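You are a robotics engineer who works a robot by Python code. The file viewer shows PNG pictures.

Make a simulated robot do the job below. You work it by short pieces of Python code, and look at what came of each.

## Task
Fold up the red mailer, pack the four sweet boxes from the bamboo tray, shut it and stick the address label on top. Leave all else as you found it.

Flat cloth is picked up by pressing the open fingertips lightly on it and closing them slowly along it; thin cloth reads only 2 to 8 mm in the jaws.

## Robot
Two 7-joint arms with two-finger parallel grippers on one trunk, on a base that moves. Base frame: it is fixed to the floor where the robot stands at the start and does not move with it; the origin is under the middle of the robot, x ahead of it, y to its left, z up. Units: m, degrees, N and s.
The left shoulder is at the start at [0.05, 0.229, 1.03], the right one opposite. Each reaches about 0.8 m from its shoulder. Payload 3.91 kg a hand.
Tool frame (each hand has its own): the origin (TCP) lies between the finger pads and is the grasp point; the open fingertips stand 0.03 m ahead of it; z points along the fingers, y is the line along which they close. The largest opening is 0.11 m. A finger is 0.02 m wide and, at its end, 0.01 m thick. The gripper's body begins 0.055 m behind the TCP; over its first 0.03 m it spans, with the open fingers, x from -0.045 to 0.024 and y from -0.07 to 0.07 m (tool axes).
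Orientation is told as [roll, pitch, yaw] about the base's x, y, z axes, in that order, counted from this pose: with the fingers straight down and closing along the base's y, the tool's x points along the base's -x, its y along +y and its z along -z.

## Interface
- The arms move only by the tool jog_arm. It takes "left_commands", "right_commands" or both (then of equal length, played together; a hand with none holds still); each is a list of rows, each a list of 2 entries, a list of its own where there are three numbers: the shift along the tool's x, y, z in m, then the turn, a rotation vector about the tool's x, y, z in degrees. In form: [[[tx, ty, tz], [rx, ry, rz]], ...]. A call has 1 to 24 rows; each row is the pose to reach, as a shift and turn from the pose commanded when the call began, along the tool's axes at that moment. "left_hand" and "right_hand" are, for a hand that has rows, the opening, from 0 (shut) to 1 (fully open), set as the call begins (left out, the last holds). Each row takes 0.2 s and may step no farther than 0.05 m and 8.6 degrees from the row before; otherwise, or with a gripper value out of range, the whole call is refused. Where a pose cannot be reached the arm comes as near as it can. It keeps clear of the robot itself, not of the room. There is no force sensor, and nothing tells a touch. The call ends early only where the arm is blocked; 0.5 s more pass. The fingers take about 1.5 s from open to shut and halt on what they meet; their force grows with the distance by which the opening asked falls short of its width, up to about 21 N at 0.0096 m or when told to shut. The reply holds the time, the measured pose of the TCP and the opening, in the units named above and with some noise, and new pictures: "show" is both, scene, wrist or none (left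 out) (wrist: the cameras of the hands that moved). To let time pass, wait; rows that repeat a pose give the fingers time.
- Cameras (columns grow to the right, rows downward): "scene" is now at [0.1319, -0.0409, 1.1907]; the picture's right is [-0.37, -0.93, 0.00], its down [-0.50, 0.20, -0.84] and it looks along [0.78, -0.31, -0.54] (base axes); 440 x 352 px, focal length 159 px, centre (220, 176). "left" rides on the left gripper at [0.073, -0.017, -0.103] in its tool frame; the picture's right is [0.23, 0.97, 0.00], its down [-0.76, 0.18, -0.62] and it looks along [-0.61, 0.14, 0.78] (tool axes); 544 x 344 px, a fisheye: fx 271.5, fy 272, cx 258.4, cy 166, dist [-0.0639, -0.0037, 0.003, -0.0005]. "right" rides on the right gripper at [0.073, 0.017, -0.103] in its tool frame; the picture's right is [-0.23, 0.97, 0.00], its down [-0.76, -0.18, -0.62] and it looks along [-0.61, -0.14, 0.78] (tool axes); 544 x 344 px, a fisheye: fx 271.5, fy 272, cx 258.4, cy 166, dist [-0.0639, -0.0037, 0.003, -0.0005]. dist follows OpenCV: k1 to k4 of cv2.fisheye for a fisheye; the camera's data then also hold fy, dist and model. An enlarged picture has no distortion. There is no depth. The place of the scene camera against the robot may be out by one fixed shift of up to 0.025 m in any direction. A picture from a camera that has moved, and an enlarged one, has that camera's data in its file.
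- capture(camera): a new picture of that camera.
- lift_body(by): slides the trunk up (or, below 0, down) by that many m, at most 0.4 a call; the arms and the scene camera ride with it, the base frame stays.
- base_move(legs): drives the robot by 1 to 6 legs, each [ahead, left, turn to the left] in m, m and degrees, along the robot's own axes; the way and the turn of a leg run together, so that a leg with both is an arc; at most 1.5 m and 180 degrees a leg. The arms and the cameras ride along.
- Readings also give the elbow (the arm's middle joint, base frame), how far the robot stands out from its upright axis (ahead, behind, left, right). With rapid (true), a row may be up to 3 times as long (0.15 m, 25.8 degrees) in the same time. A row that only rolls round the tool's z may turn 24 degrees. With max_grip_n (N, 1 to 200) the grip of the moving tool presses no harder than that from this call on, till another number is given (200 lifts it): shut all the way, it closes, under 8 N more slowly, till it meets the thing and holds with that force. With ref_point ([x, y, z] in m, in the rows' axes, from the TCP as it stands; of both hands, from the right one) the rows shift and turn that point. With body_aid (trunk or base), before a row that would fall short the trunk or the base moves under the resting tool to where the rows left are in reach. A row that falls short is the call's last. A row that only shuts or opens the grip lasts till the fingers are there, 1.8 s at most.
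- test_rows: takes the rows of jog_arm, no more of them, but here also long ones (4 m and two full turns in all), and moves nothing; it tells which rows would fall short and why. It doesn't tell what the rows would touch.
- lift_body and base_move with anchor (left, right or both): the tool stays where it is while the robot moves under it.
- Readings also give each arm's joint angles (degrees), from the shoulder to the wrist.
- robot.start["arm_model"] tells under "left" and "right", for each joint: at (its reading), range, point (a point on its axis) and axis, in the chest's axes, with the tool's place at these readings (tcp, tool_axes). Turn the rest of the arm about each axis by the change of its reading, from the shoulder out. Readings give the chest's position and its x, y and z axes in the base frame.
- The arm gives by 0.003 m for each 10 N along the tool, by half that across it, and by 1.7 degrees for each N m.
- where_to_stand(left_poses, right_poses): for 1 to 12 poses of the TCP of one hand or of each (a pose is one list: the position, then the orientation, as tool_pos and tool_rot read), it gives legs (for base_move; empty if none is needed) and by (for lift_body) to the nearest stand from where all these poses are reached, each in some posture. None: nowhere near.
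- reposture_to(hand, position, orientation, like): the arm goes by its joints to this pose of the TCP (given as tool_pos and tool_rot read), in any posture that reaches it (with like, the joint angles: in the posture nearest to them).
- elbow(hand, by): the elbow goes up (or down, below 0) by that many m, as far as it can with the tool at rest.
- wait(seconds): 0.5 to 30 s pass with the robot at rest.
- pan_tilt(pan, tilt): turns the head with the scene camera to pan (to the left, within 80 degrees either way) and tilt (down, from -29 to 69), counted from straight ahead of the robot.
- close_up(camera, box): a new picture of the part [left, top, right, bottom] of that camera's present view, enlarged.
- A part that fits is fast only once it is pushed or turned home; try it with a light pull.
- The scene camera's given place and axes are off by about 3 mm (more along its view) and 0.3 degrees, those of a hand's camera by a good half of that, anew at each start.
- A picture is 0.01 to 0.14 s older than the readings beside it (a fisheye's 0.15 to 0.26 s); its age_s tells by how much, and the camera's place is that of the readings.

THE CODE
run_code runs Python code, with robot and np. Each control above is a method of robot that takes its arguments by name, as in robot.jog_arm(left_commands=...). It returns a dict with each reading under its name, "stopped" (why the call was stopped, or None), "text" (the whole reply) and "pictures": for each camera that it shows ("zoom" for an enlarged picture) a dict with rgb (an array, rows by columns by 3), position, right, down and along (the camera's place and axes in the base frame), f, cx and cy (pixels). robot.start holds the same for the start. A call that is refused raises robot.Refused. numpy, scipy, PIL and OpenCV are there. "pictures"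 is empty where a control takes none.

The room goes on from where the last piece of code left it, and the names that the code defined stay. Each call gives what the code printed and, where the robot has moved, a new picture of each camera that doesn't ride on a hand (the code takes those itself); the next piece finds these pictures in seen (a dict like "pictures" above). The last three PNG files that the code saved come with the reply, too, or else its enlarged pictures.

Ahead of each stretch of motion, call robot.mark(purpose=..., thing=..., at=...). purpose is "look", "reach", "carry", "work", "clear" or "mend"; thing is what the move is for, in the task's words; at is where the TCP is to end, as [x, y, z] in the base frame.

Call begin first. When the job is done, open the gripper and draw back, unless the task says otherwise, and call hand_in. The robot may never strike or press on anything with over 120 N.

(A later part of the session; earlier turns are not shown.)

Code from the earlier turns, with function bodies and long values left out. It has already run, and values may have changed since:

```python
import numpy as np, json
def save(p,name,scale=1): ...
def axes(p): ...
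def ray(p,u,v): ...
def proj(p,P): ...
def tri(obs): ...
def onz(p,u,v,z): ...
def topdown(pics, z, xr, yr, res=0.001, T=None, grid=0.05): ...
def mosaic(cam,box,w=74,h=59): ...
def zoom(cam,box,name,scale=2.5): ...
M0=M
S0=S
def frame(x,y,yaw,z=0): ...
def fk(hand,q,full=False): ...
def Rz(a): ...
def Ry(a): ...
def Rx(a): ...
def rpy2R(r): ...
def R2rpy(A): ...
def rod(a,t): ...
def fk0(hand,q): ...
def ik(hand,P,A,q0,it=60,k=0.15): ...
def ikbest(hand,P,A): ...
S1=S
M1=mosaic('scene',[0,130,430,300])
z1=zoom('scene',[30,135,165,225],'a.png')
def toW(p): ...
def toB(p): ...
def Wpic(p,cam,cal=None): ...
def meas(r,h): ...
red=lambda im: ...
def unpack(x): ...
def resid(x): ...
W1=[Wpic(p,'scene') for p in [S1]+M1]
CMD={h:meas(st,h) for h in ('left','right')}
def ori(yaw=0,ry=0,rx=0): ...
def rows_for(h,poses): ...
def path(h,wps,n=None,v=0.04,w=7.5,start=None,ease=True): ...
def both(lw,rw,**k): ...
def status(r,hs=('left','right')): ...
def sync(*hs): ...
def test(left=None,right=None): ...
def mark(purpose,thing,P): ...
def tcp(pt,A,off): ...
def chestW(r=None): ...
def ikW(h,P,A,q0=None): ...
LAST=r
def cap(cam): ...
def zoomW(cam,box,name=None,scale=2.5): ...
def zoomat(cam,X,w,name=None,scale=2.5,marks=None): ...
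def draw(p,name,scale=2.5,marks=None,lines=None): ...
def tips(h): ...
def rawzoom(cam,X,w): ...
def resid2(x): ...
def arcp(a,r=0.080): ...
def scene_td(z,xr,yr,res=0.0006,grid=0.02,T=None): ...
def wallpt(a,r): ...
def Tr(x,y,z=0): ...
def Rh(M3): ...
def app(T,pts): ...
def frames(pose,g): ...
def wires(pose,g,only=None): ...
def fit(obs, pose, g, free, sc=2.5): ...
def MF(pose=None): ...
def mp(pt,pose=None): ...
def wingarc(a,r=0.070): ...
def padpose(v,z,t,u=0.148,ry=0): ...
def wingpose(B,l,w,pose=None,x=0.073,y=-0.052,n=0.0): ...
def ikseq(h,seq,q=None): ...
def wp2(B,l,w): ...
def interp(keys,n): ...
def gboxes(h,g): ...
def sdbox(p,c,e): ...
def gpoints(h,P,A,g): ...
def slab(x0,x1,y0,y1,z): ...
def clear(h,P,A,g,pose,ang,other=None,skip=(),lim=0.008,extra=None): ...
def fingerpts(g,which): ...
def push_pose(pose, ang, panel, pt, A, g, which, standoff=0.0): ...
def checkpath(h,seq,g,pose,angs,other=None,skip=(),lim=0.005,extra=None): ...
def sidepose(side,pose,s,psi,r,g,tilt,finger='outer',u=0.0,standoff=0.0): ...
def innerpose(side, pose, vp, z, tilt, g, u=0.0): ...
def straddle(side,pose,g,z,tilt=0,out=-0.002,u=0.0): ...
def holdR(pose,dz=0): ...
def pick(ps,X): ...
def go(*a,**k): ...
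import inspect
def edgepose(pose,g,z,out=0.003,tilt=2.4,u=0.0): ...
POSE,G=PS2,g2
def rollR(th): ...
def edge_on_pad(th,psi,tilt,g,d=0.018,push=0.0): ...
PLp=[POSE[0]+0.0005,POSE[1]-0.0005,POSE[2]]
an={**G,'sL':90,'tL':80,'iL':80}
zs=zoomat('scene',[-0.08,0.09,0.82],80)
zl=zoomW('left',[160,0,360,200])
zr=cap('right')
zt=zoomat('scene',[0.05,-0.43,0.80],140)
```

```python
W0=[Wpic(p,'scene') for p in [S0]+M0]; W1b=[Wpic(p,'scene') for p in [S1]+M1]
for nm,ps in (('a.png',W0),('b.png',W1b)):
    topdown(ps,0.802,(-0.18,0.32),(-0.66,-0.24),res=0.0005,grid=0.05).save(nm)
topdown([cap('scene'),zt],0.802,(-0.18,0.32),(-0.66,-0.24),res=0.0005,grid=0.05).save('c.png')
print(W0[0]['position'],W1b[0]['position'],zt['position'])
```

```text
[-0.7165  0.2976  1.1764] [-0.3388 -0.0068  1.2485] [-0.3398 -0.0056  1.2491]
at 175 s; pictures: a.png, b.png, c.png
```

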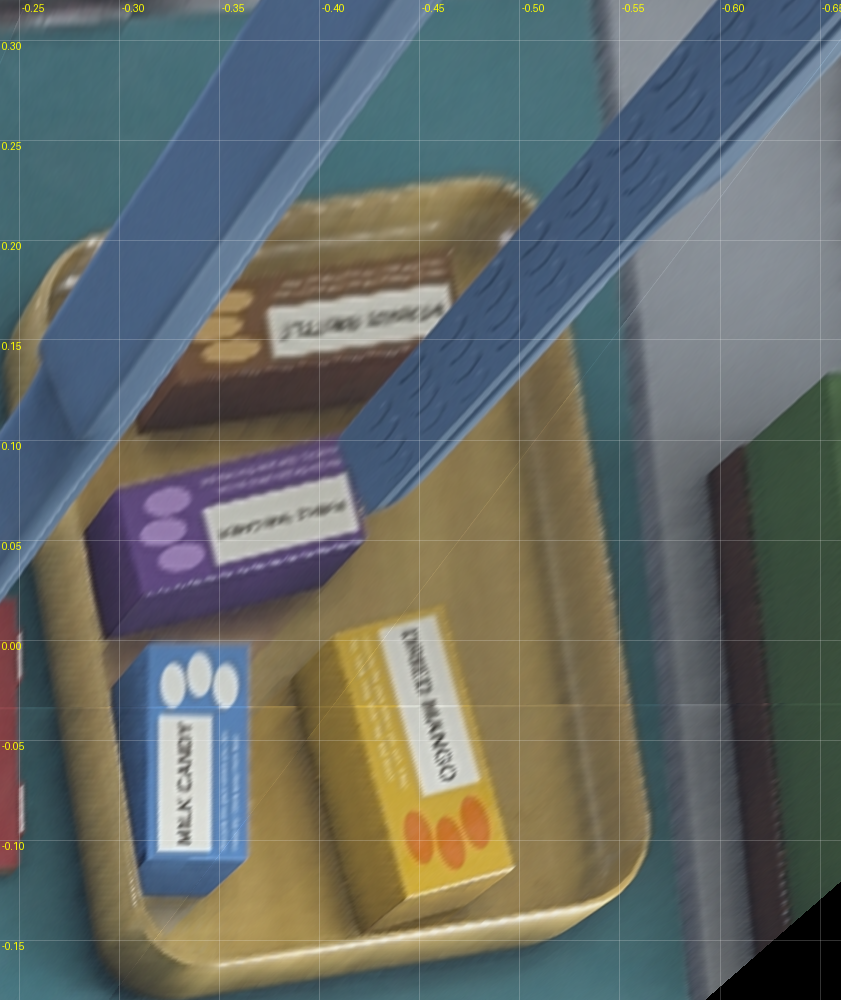

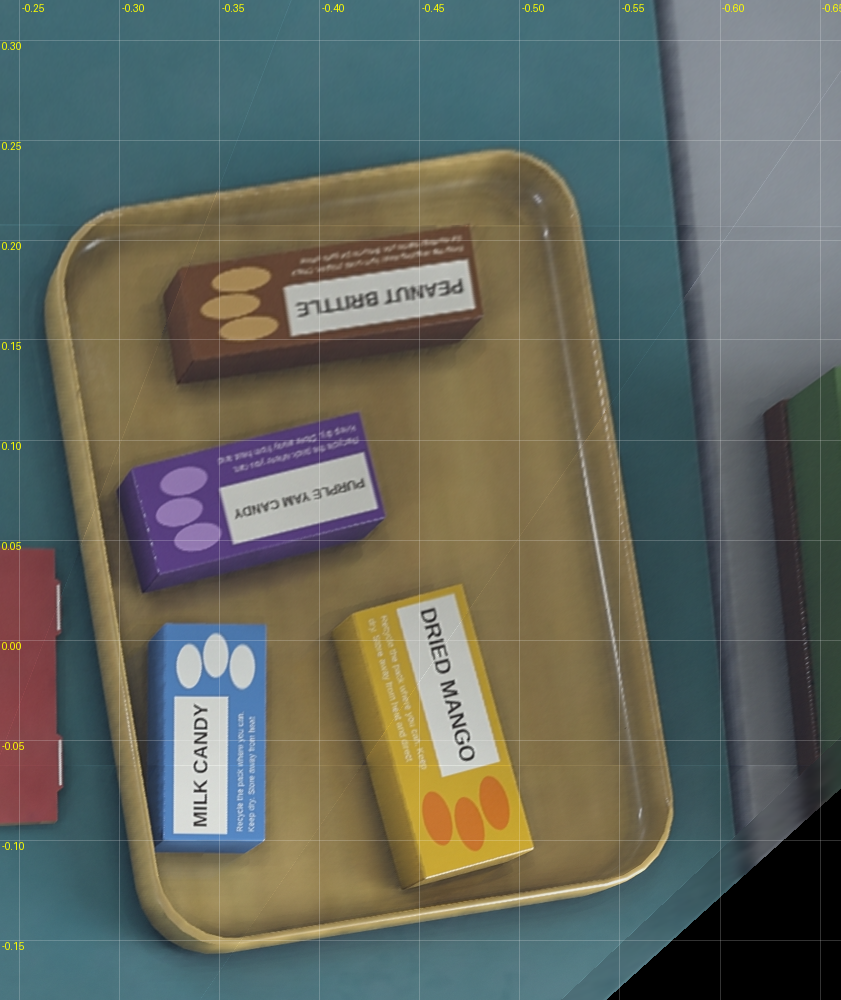

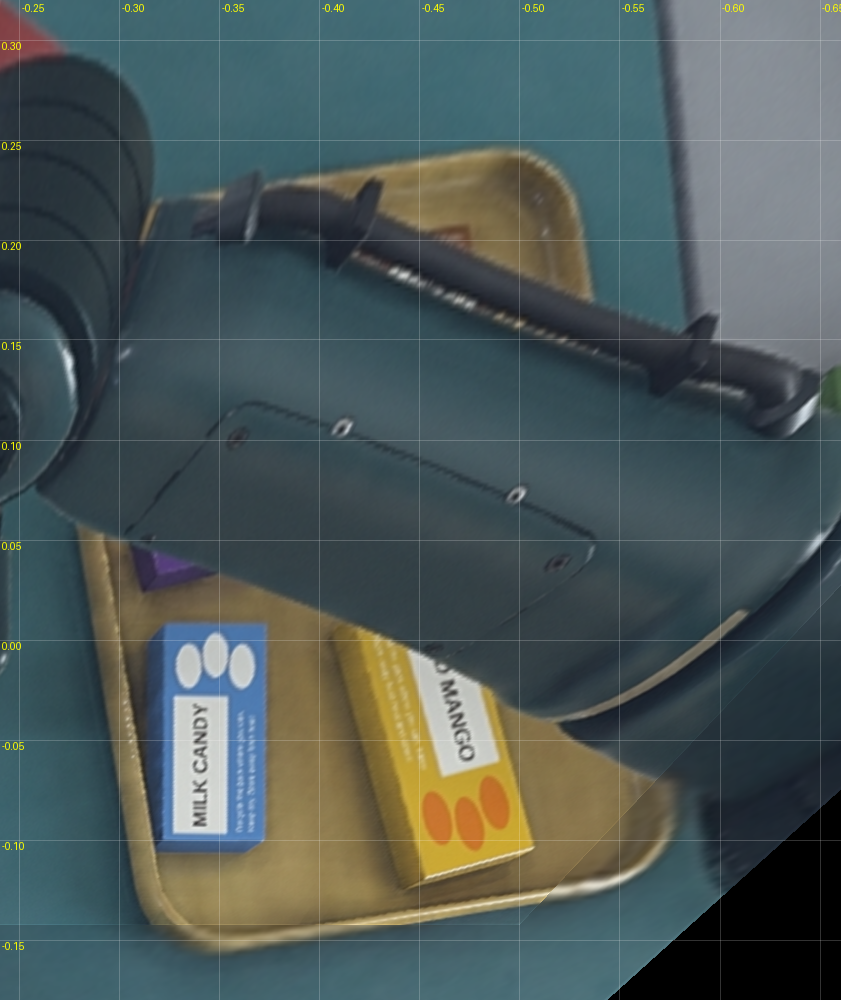

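```python
def tdpt(px,py,xr=(-0.18,0.32),yr=(-0.66,-0.24),res=0.0005,z=0.802): return np.array([xr[1]-py*res,yr[1]-px*res,z])
def tri2(pairs):
    A=np.zeros((3,3)); b=np.zeros(3); rs=[]
    for C,X in pairs:
        d=(X-C)/np.linalg.norm(X-C); M=np.eye(3)-np.outer(d,d); A+=M; b+=M@C; rs.append((C,d))
    X=np.linalg.solve(A,b); return np.round(X,4),round(float(np.linalg.norm(np.cross(X-rs[0][0],rs[0][1]))),4)
C0=W0[0]['position']; C1=W1b[0]['position']
for nm,a,b in (('blue NR',(248,857),(265,840)),('blue FL',(149,645),(163,623)),('blue FR',(249,646),(265,625)),('yel NR',(514,868),(533,849)),('yel NL',(407,898),(422,880)),('yel FL',(337,633),(353,613)),('yel FR',(443,606),(462,585)),('yel NL bot',(365,932),(403,889)),('yel FL bot',(293,675),(334,627)),('pur FL',(118,490),(131,469)),('pur NL',(140,596),(155,573)),('pur NR',(366,538),(384,518)),('pur NL bot',(106,639),(143,593)),('brown NL bot',(140,432),(178,383)),('brown label',(273,357),(290,337))):
    print(nm,tri2([(C0,tdpt(*a)),(C1,tdpt(*b))]))
for h in ('right',):
    print([(j['range']) for j in robot.start['arm_model'][h]['joints']] if 'joints' in robot.start['arm_model'][h] else robot.start['arm_model'][h])
```

```text
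blue NR (array([-0.0955, -0.3787,  0.7939]), 0.0004)
blue FL (array([ 0.015 , -0.3284,  0.7931]), 0.0008)
blue FR (array([ 0.0143, -0.3802,  0.793 ]), 0.0003)
yel NR (array([-0.0998, -0.5161,  0.7932]), 0.0002)
yel NL (array([-0.1161, -0.4594,  0.7938]), 0.0002)
yel FL (array([ 0.0202, -0.4246,  0.7933]), 0.0002)
yel FR (array([ 0.0352, -0.4805,  0.7927]), 0.0001)
yel NL bot (array([-0.1147, -0.4617,  0.7815]), 0.0002)
yel FL bot (array([ 0.0235, -0.4267,  0.78  ]), 0.0)
pur FL (array([ 0.0927, -0.3115,  0.7939]), 0.0007)
pur NL (array([ 0.0408, -0.3246,  0.7927]), 0.0007)
pur NR (array([ 0.069 , -0.4402,  0.7932]), 0.0002)
pur NL bot (array([ 0.0403, -0.3257,  0.7812]), 0.0001)
brown NL bot (array([ 0.1507, -0.3444,  0.7808]), 0.0001)
brown label (array([ 0.1611, -0.3921,  0.7934]), 0.0002)
{'at': [-0.42, 113.68, 16.03, 100.84, 116.54, -99.53, 16.47], 'range': [[-66.0, 170.0], [-23.0, 147.0], [-147.0, 147.0], [2.0, 144.0], [-164.0, 164.0], [-115.0, 115.0], [-172.0, 172.0]], 'point': [[0.05, -0.1646, 0.0], [0.05, -0.229, 0.0], [0.0503, -0.3142, 0.0373], [0.0702, -0.5107, 0.1294], [0.1646, -0.5013, 0.1541], [0.3574, -0.4439, 0.188], [0.3574, -0.4439, 0.133]], 'axis': [[0.0, -1.0, 0.0], [-1.0, 0.0, 0.0074], [0.003, -0.9158, 0.4016], [-0.2696, 0.386, 0.8822], [0.9452, 0.2811, 0.1659], [0.2851, -0.9585, -0.0001], [0.0003, 0.0001, -1.0]], 'slides': [False, False, False, False, False, False, False], 'tcp': [0.3575, -0.4439, -0.002], 'tool_axes': [[-1.0, -0.0017, -0.0003], [-0.0017, 1.0, 0.0001], [0.0003, 0.0001, -1.0]]}
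at 175 s; pictures: none, as the robot has not moved
```

```python
Pl,Al=CMD['left']; Pr,Ar=CMD['right']
mark('clear','red mailer side walls',Pr+[0,0,0.085])
dz=[0.002,0.004,0.008,0.025,0.052,0.075,0.085]
go(left=[(Pl+[0,0.001,d-0.002*(d>0.005)],Al) for d in dz],right=[(Pr+[0,-0.001,d+0.002],Ar) for d in dz],lh=0.04/0.11,rh=0.04/0.11)
zs=zoomat('scene',[-0.08,0.0,0.82],140); draw(zs,'a.png',2.5)
zl=cap('left'); draw(zl,'b.png',2)
zr=cap('right'); draw(zr,'c.png',2)
```

```text
left: P=[-0.0825  0.1142  0.914 ] err_mm=[-0.2 -0.1 -1. ] rot_err=[-0.1 -0.1  0.1] gap=0.0401 q=[88.1, 38.3, -88.7, 115.3, 88.7, -90.8, 76.6]
right: P=[-0.0819 -0.1193  0.9137] err_mm=[ 1.5 -1.2  3.7] rot_err=[-0.1  0.5 -0. ] gap=0.0396 q=[73.8, 35.9, -72.7, 114.7, 81.6, -102.5, 75.9]
at 177 s; pictures: scene, a.png, b.png, c.png
```

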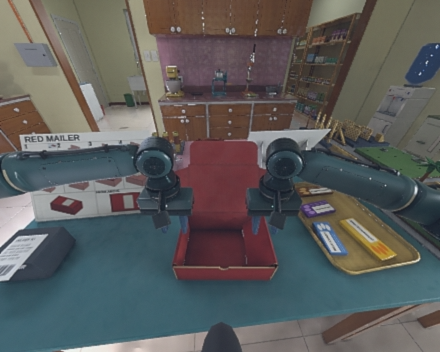

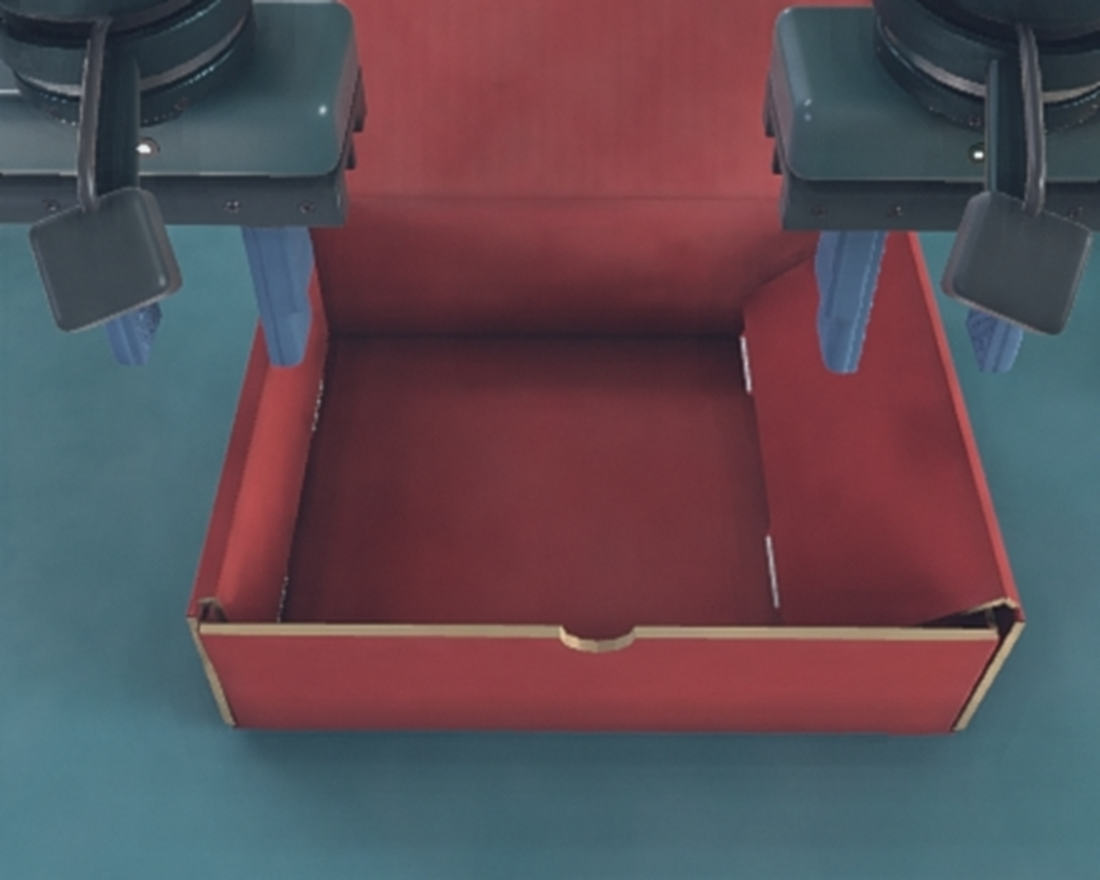

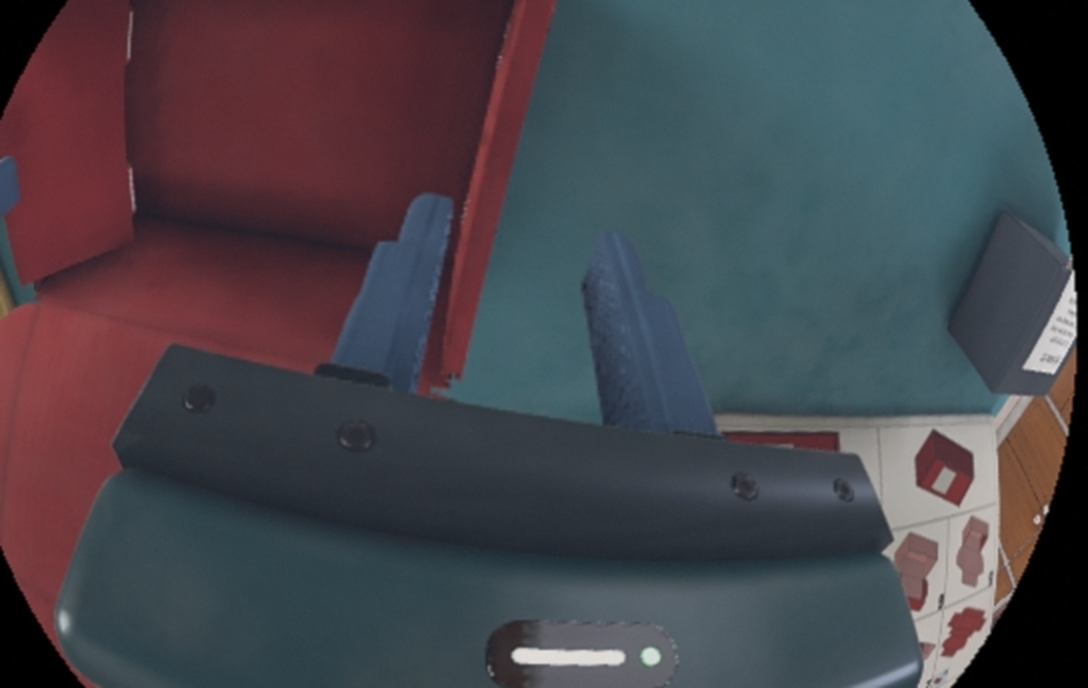

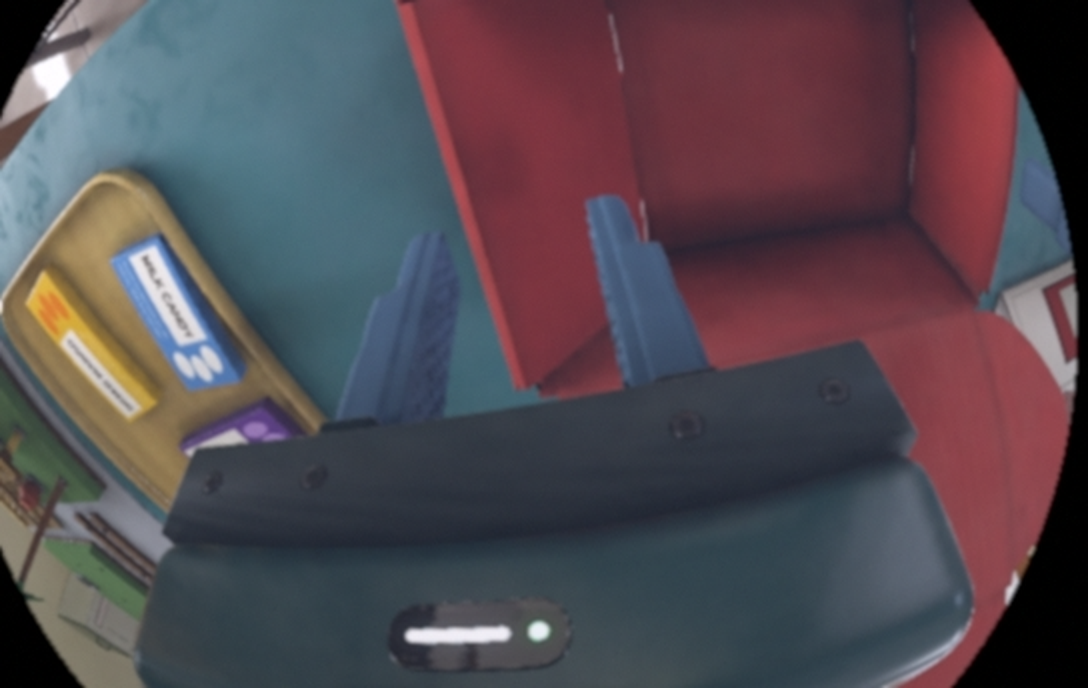

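```python
sync('right')
za=zoomat('scene',[-0.12,0.10,0.83],74,'a.png',2.5)
zb=zoomat('scene',[-0.12,-0.10,0.83],74,'b.png',2.5)
obs=[(zs,'F',(-0.0795,0),(597,630)),(zs,'F',(-0.0795,0.1185),(201,629)),(zs,'F',(-0.0795,-0.1185),(998,634)),(zs,'F',(0,0.1185,-0.0013),(236,728)),(zs,'F',(0,-0.1185,-0.0013),(953,733)),
(zs,'sR',(-0.0785,-0.08),(1020,622)),(zs,'sL',(-0.0785,0.08),(193,617)),(zs,'iR',(-0.025,-0.0775),(769,536)),(zs,'iR',(0.025,-0.0775),(749,392)),(zs,'iR',(0.057,-0.0775),(743,337)),(zs,'tR',(-0.074,-0.0065),(1004,601)),(zs,'tL',(-0.074,0.0065),(213,600))]
G.update(sL=90,tL=70,iL=110,tR=60,iR=90)
POSE,G=fit(obs,POSE,G,['x','y','yaw','F','sR','sL','tR','iR','tL']); G['iL']=270-G['sL']-G['tL']
draw(zs,'c.png',2.5,lines=wires(POSE,G))
```

```text
fit [-0.0838 -0.0148 -0.2602] {'F': 86.8, 'sR': 87.1, 'sL': 90.6, 'tR': 66.5, 'iR': 68.2, 'tL': 67.3} res [ 1.  1. -4. -1.  2. -1.  5.  3. -4.  2.  2.  1. -1.  1. -0. -7.  3.  9.
  0. -7. -4.  1.  1. -1.]
at 177 s; pictures: a.png, b.png, c.png
```

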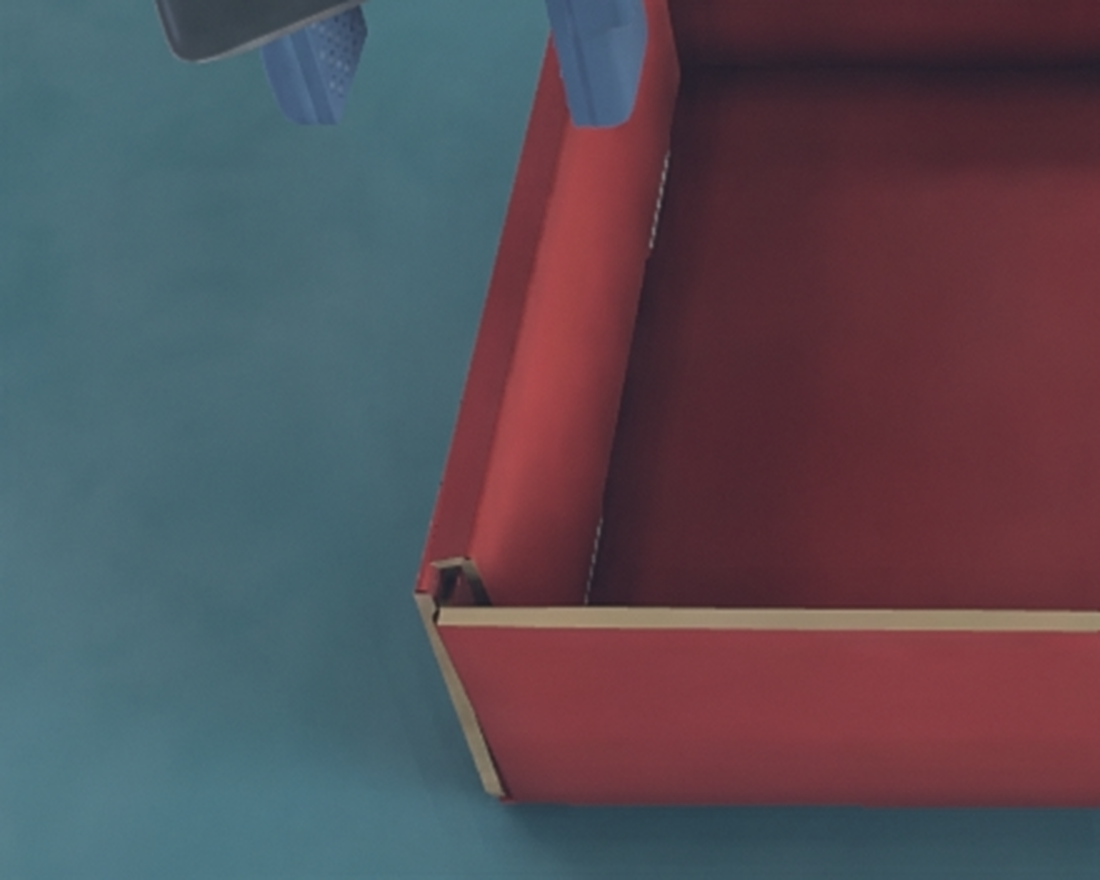

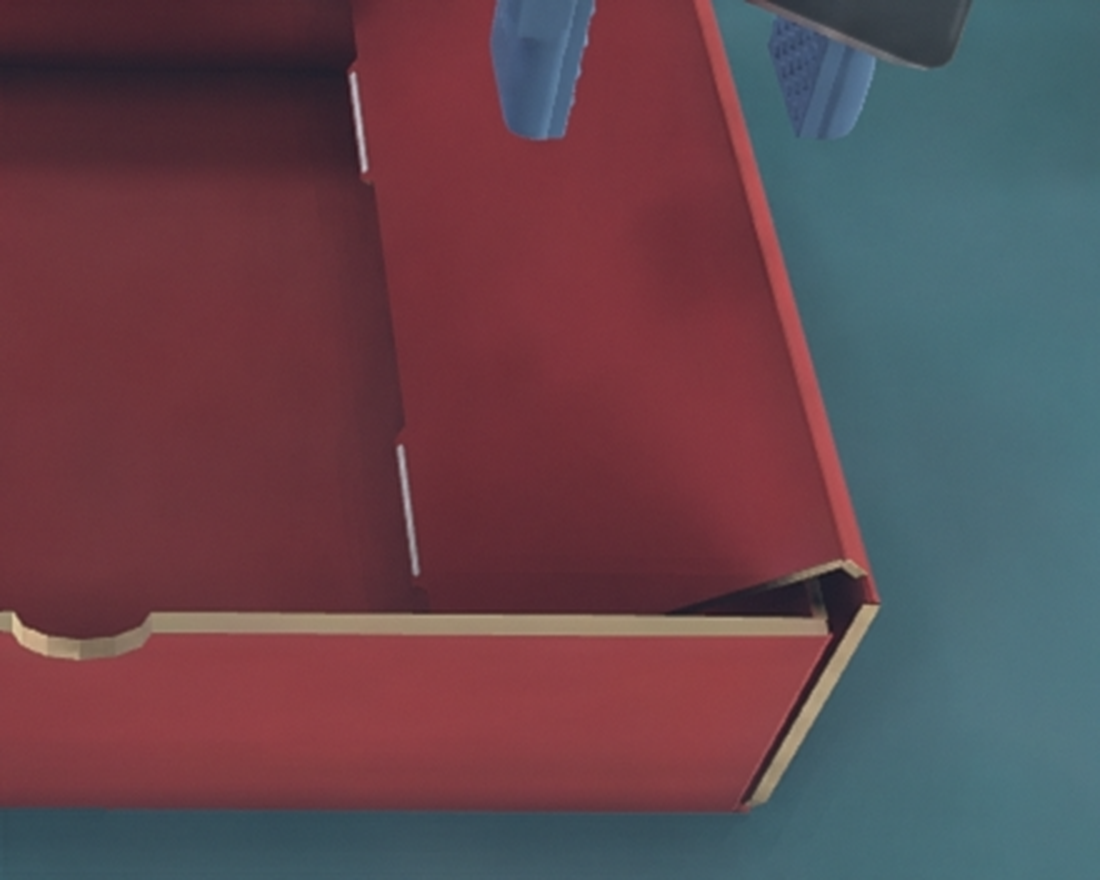

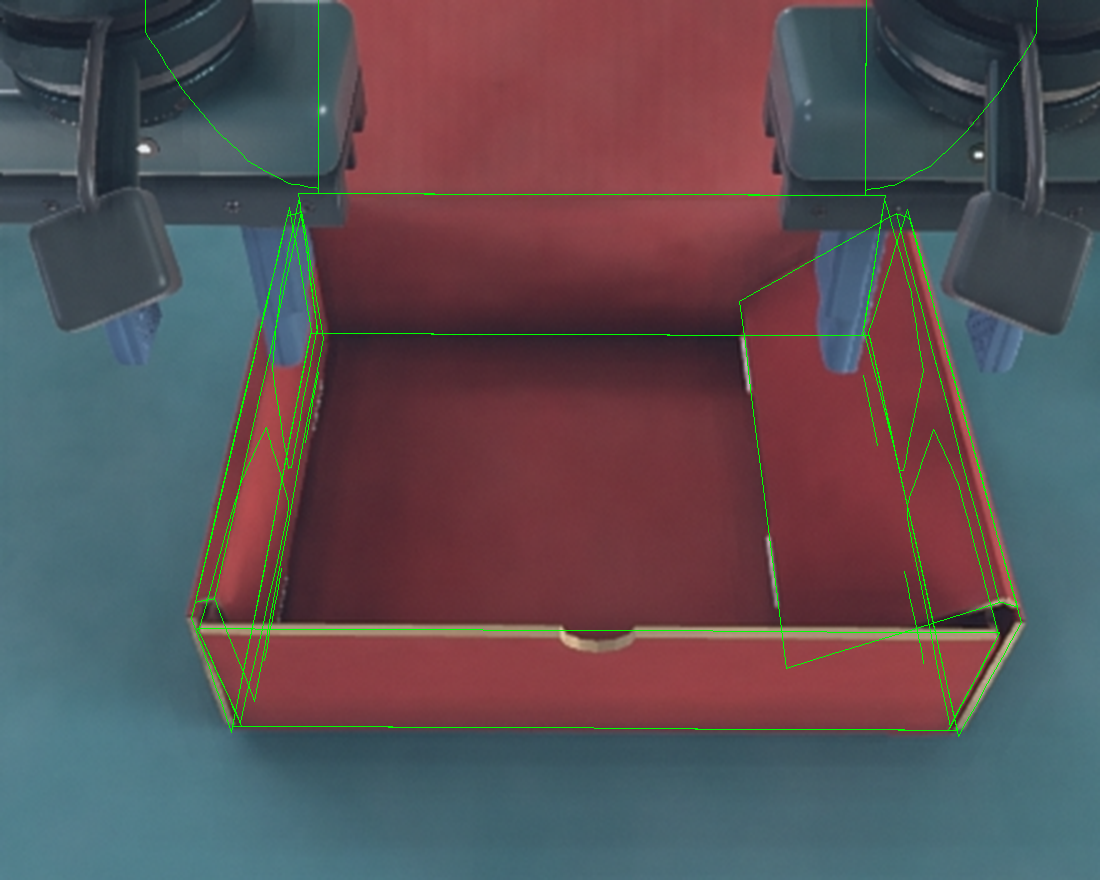

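```python
PRp=[POSE[0]+0.001,POSE[1]+0.002,POSE[2]]; PLp=[POSE[0],POSE[1],POSE[2]]; RM=Rz(POSE[2])
X=mp([0.04,0.113,0.785],POSE)
z=zoomat('right',X,92); draw(z,'a.png',2,marks=[mp([0.025,0.1147,0.7832],PRp),mp([0.0565,0.1147,0.7832],PRp)])
X=mp([-0.04,0.113,0.785],POSE)
z=zoomat('left',X,92); draw(z,'b.png',2,marks=[mp([-0.025,0.1147,0.7832],PLp),mp([-0.0565,0.1147,0.7832],PLp)])
z=zoomat('scene',mp([0.03,0.113,0.785],POSE),40); draw(z,'c.png',2.5,marks=[mp([s*0.025,0.1147,0.7832],POSE) for s in (1,-1)]+[mp([0.0565,0.1147,0.7832],POSE)])
```

```text
at 177 s; pictures: a.png, b.png, c.png
```

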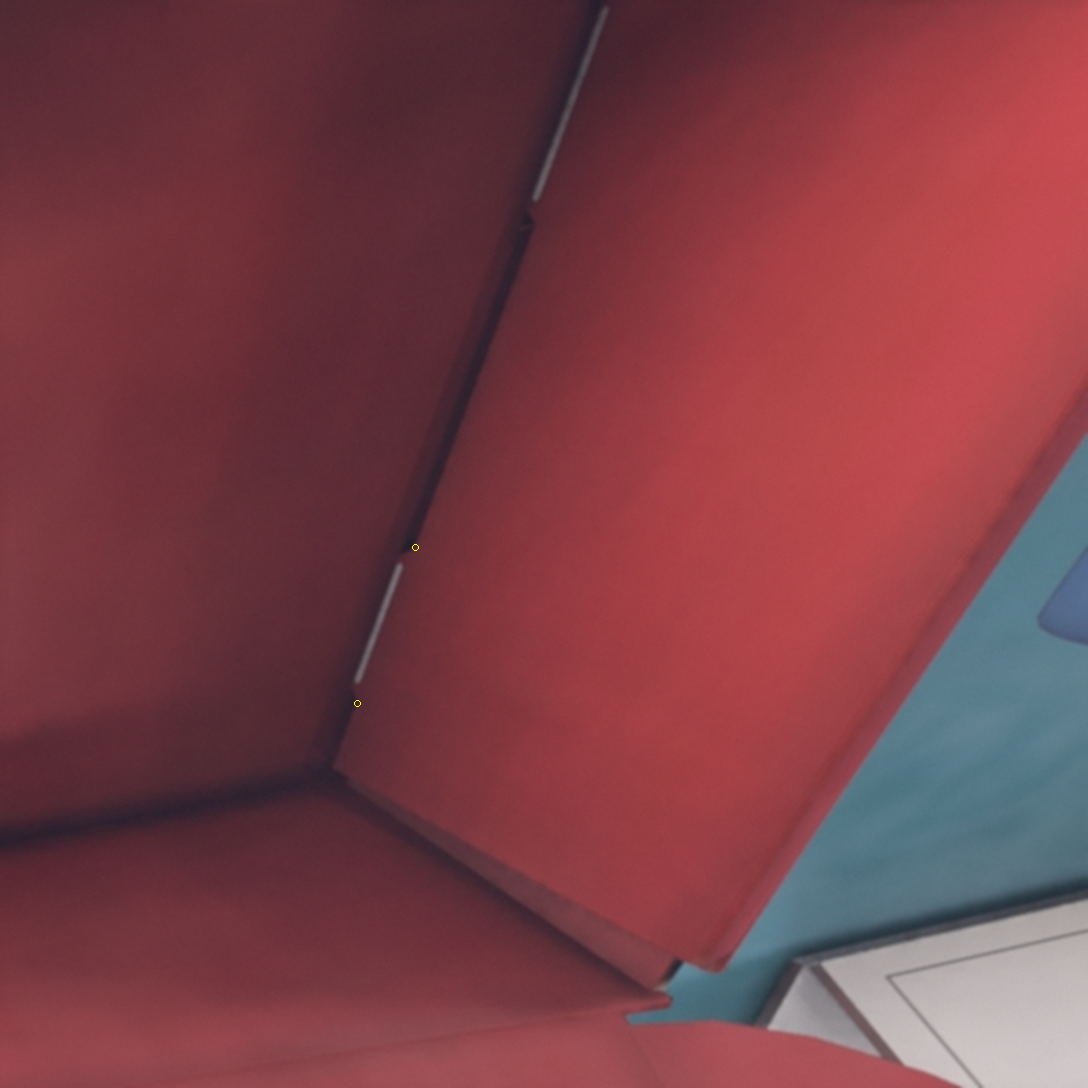

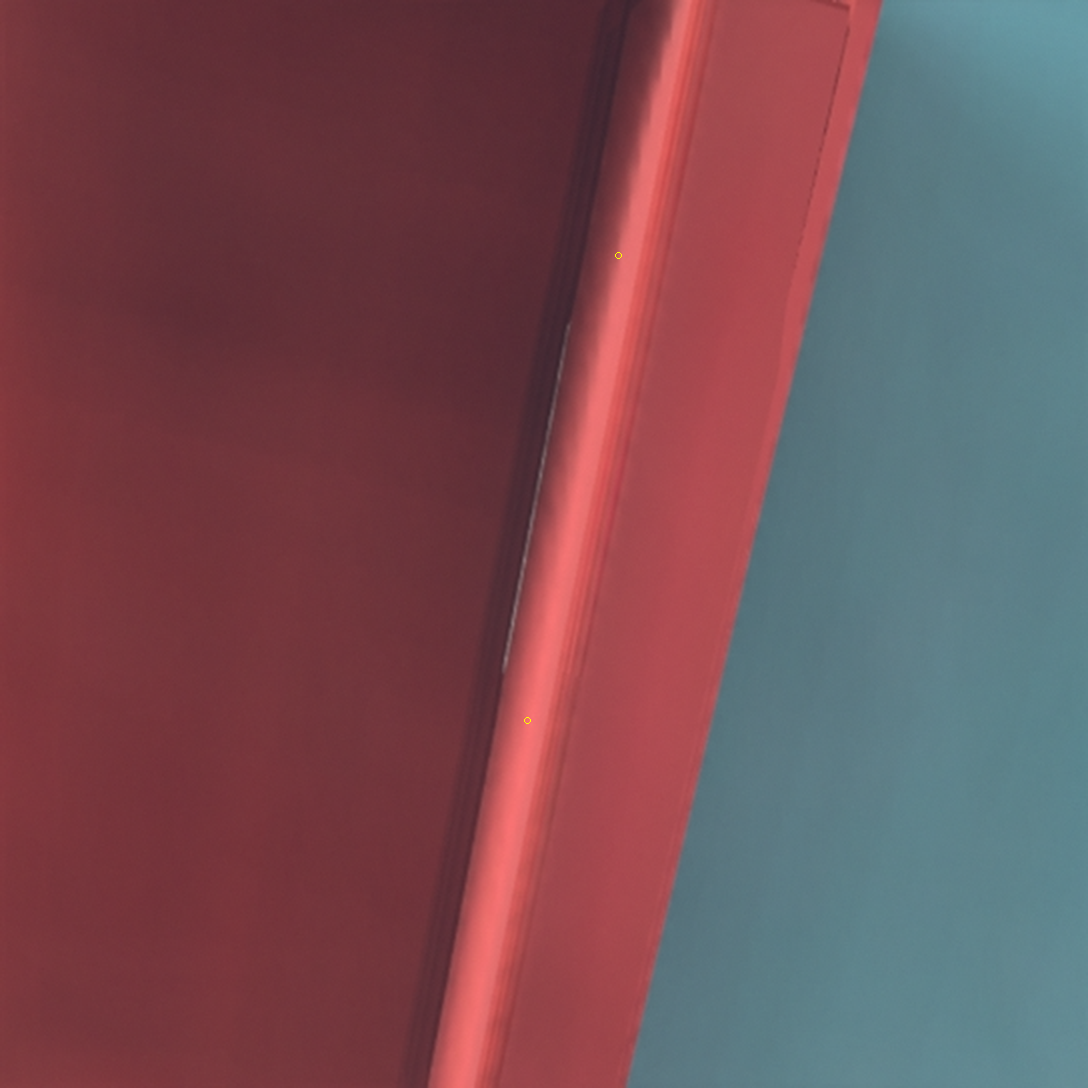

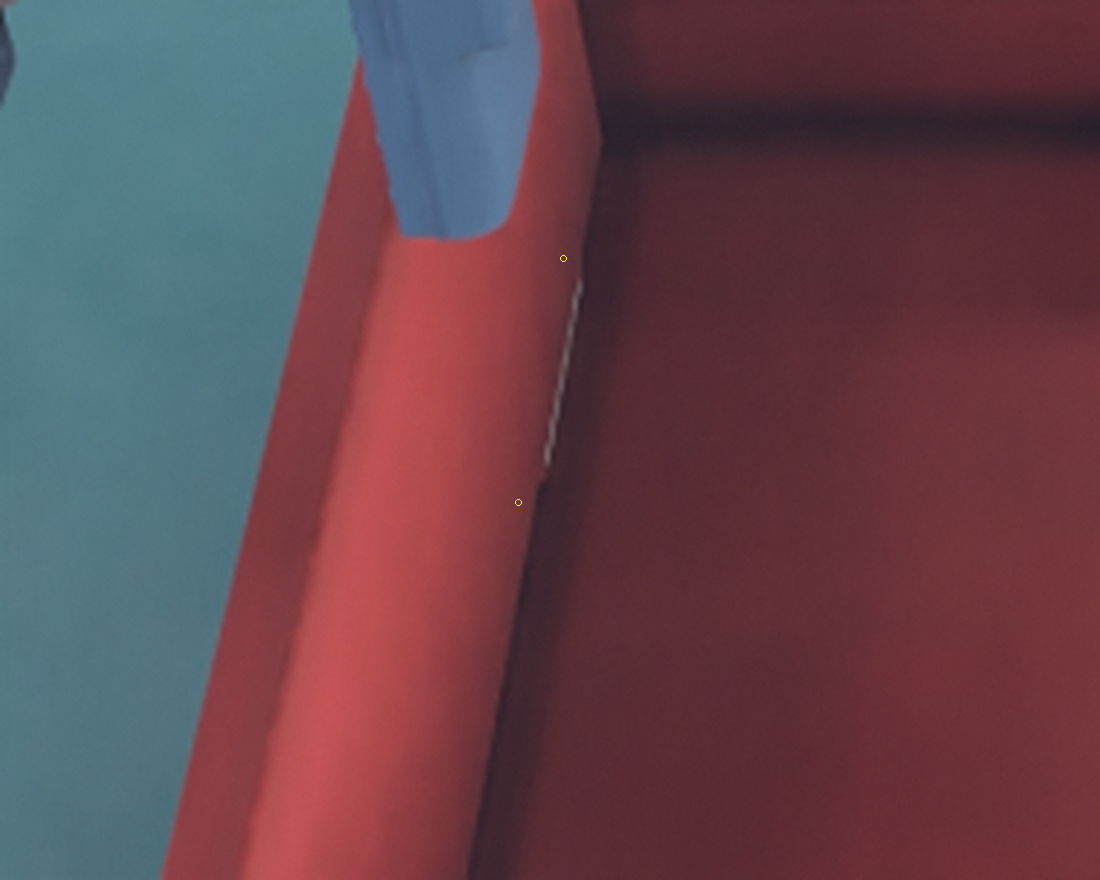

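```python
print(type(z1), z1['rgb'].shape if isinstance(z1,dict) else None)
draw(z1,'a.png',2.5)
f0=cap('scene')
z=zoomW('scene',[20,135,94,194],'b.png',2.5)
z=zoomW('scene',[84,132,158,191],'c.png',2.5)
```

```text
<class 'dict'> (352, 440, 3)
at 177 s; pictures: a.png, b.png, c.png
```

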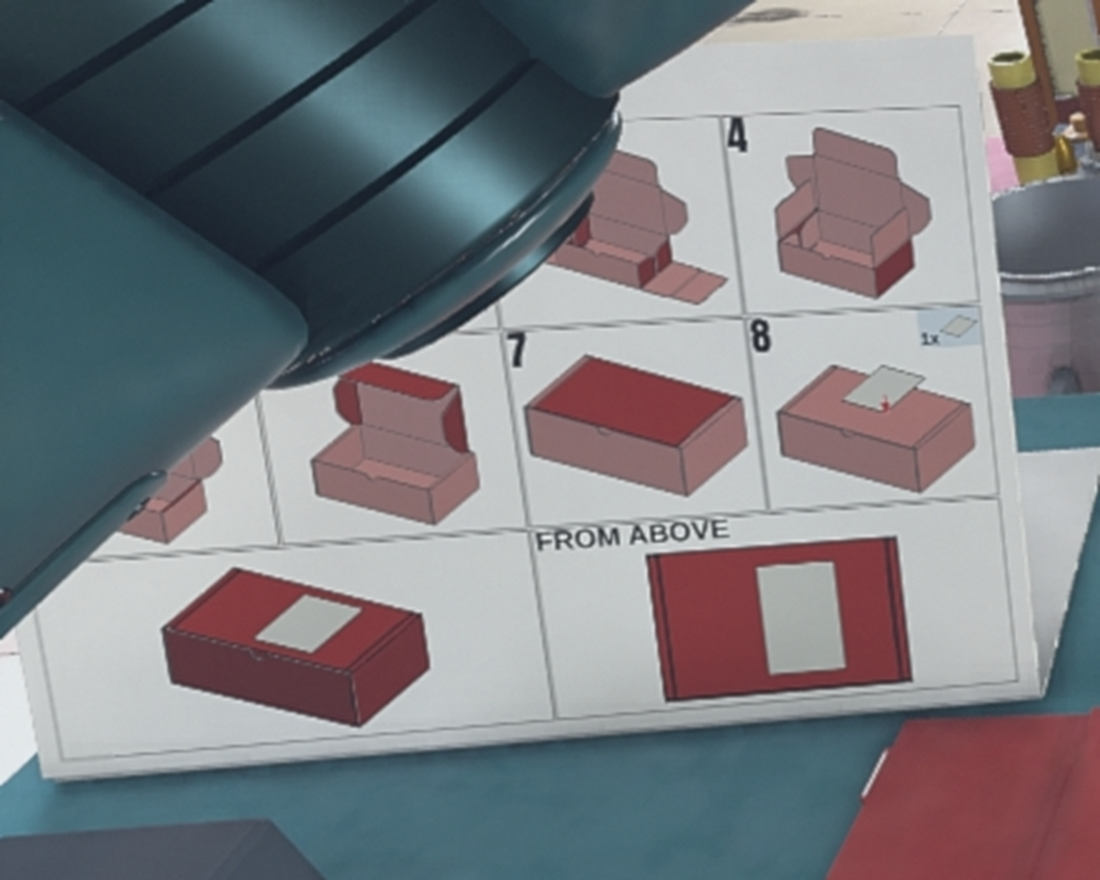

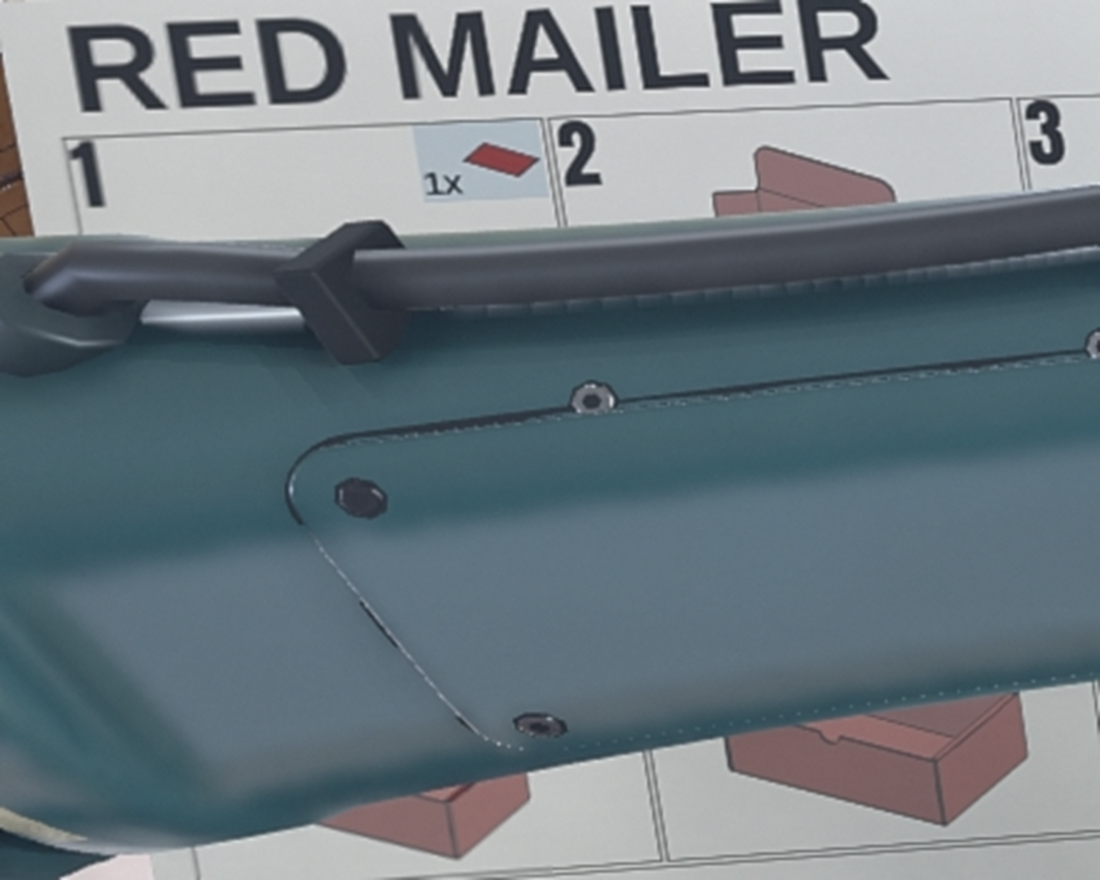

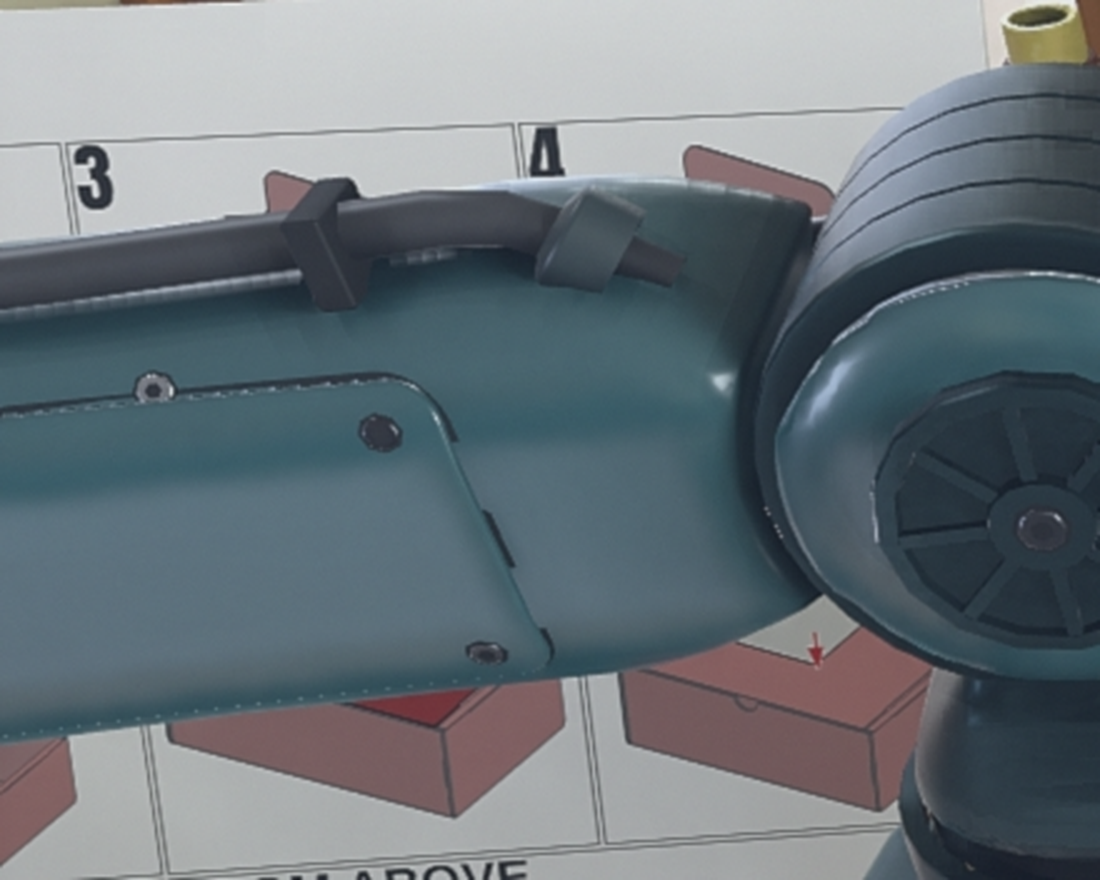

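```python
AV=RM@ori(0)
def tipat(pose,u,v,z,A=None):
    A=Rz(pose[2])@ori(0) if A is None else A
    return (tcp(mp([u,v,z],pose),A,[0,0,0.03]),A)
rows=[tipat(PLp,0,0.120,0.884),tipat(PLp,0,0.116,0.882),tipat(PLp,0,0.1135,0.877),tipat(PLp,0,0.113,0.871),tipat(PLp,0,0.113,0.865),tipat(PLp,0,0.113,0.860),tipat(PLp,0,0.113,0.8575)]
mark('work','red mailer left side wall tabs',rows[-1][0])
go(left=rows,lh=0)
z=zoomat('right',mp([0.04,0.113,0.785],POSE),92); draw(z,'a.png',2)
z=zoomat('scene',[-0.12,0.10,0.83],74,'b.png',2.5)
```

```text
left: P=[-0.0831  0.0982  0.8919] err_mm=[0.2 0.  4.4] rot_err=[-0.  -0.2 -0.1] gap=0.0 q=[84.2, 35.1, -90.5, 113.6, 84.1, -88.5, 78.3]
at 179 s; pictures: scene, a.png, b.png
```

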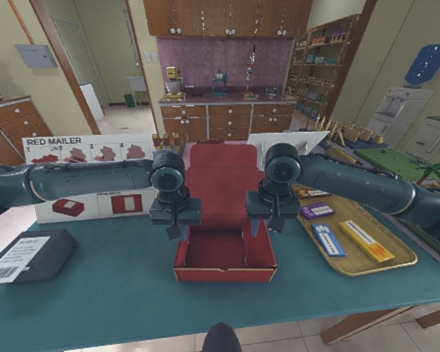

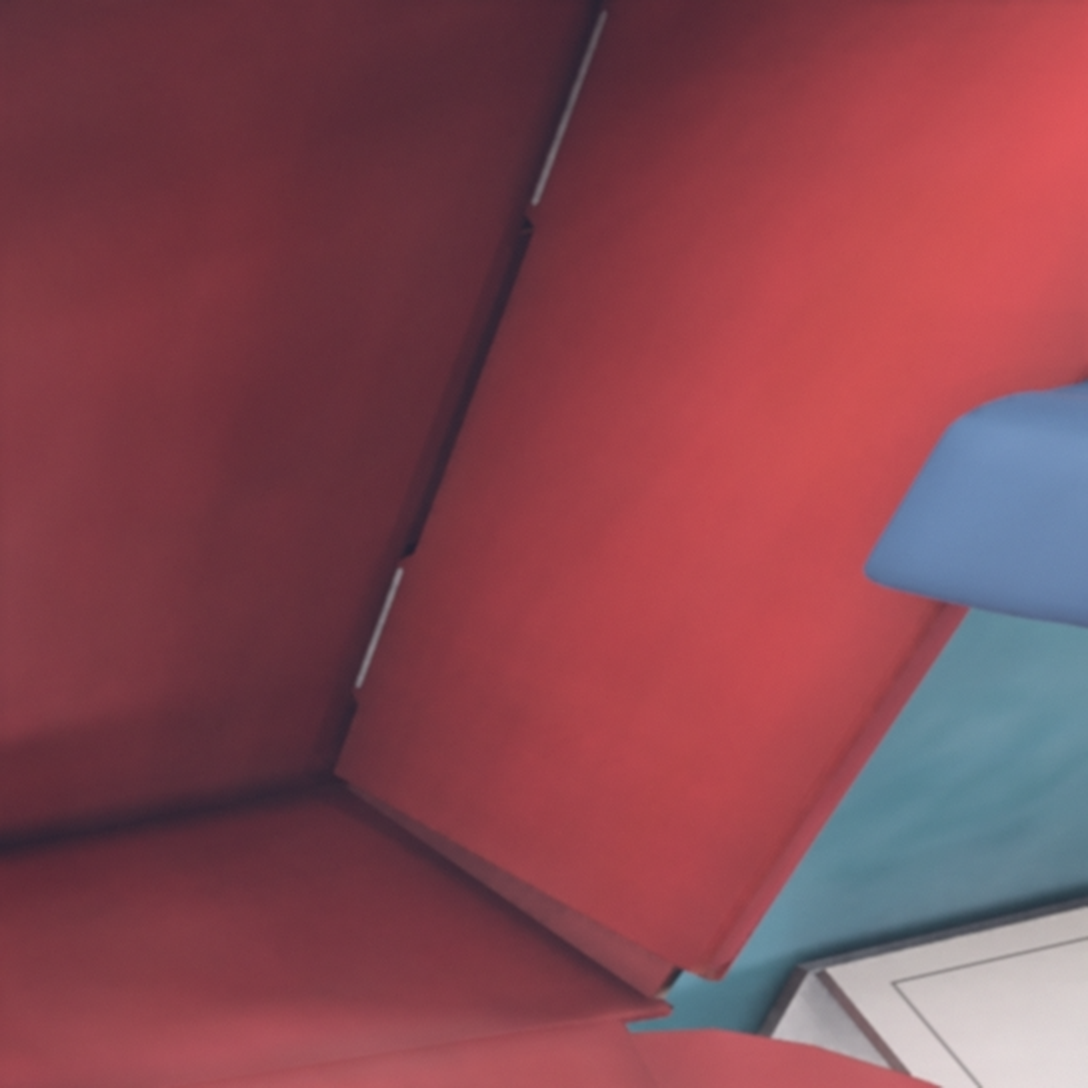

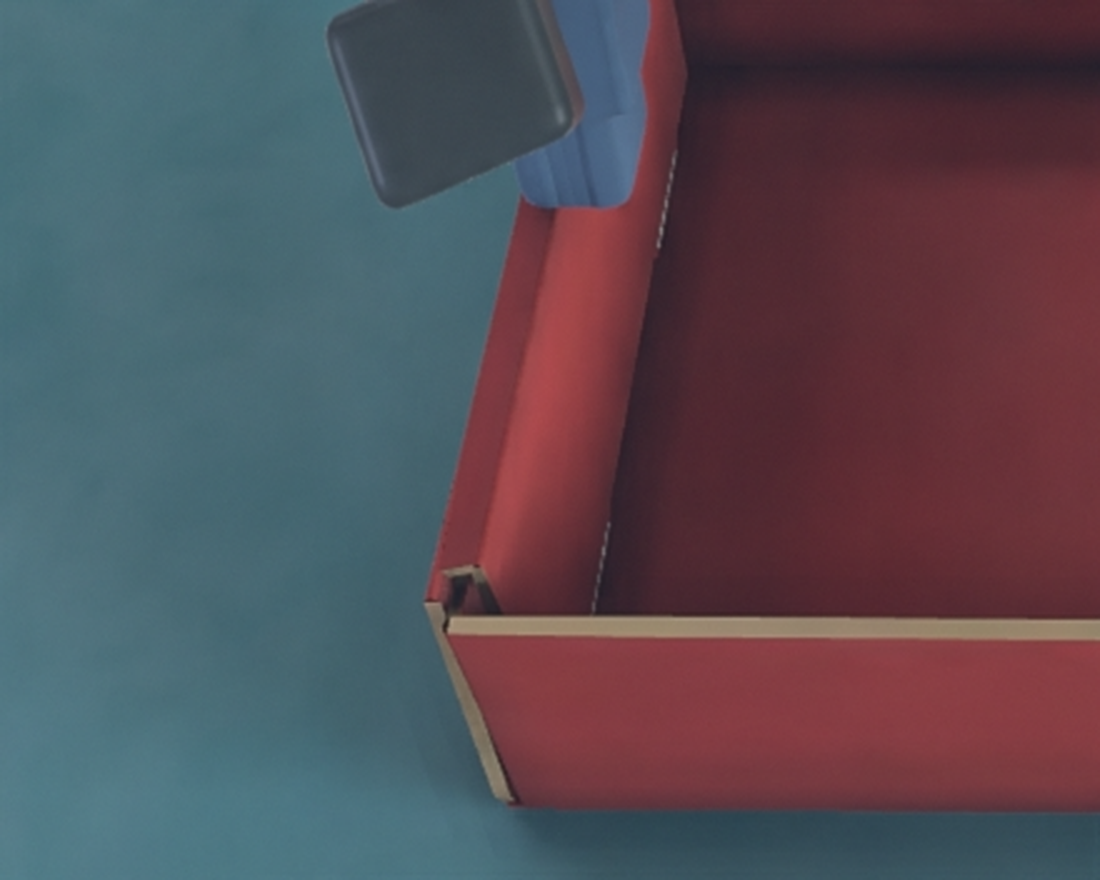

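```python
Pm,Am=meas(LAST,'left'); tipc=Pm+Am@[0,0,0.03]
za=zoomat('right',tipc,92); draw(za,'a.png',2,marks=tips('left'))
zb=zoomat('left',tipc+[-0.03,0,0],130); draw(zb,'b.png',2,marks=tips('left'))
zc=zoomat('right',mp([-0.03,0.113,0.785],POSE),50); draw(zc,'c.png',2)
```

```text
at 179 s; pictures: a.png, b.png, c.png
```

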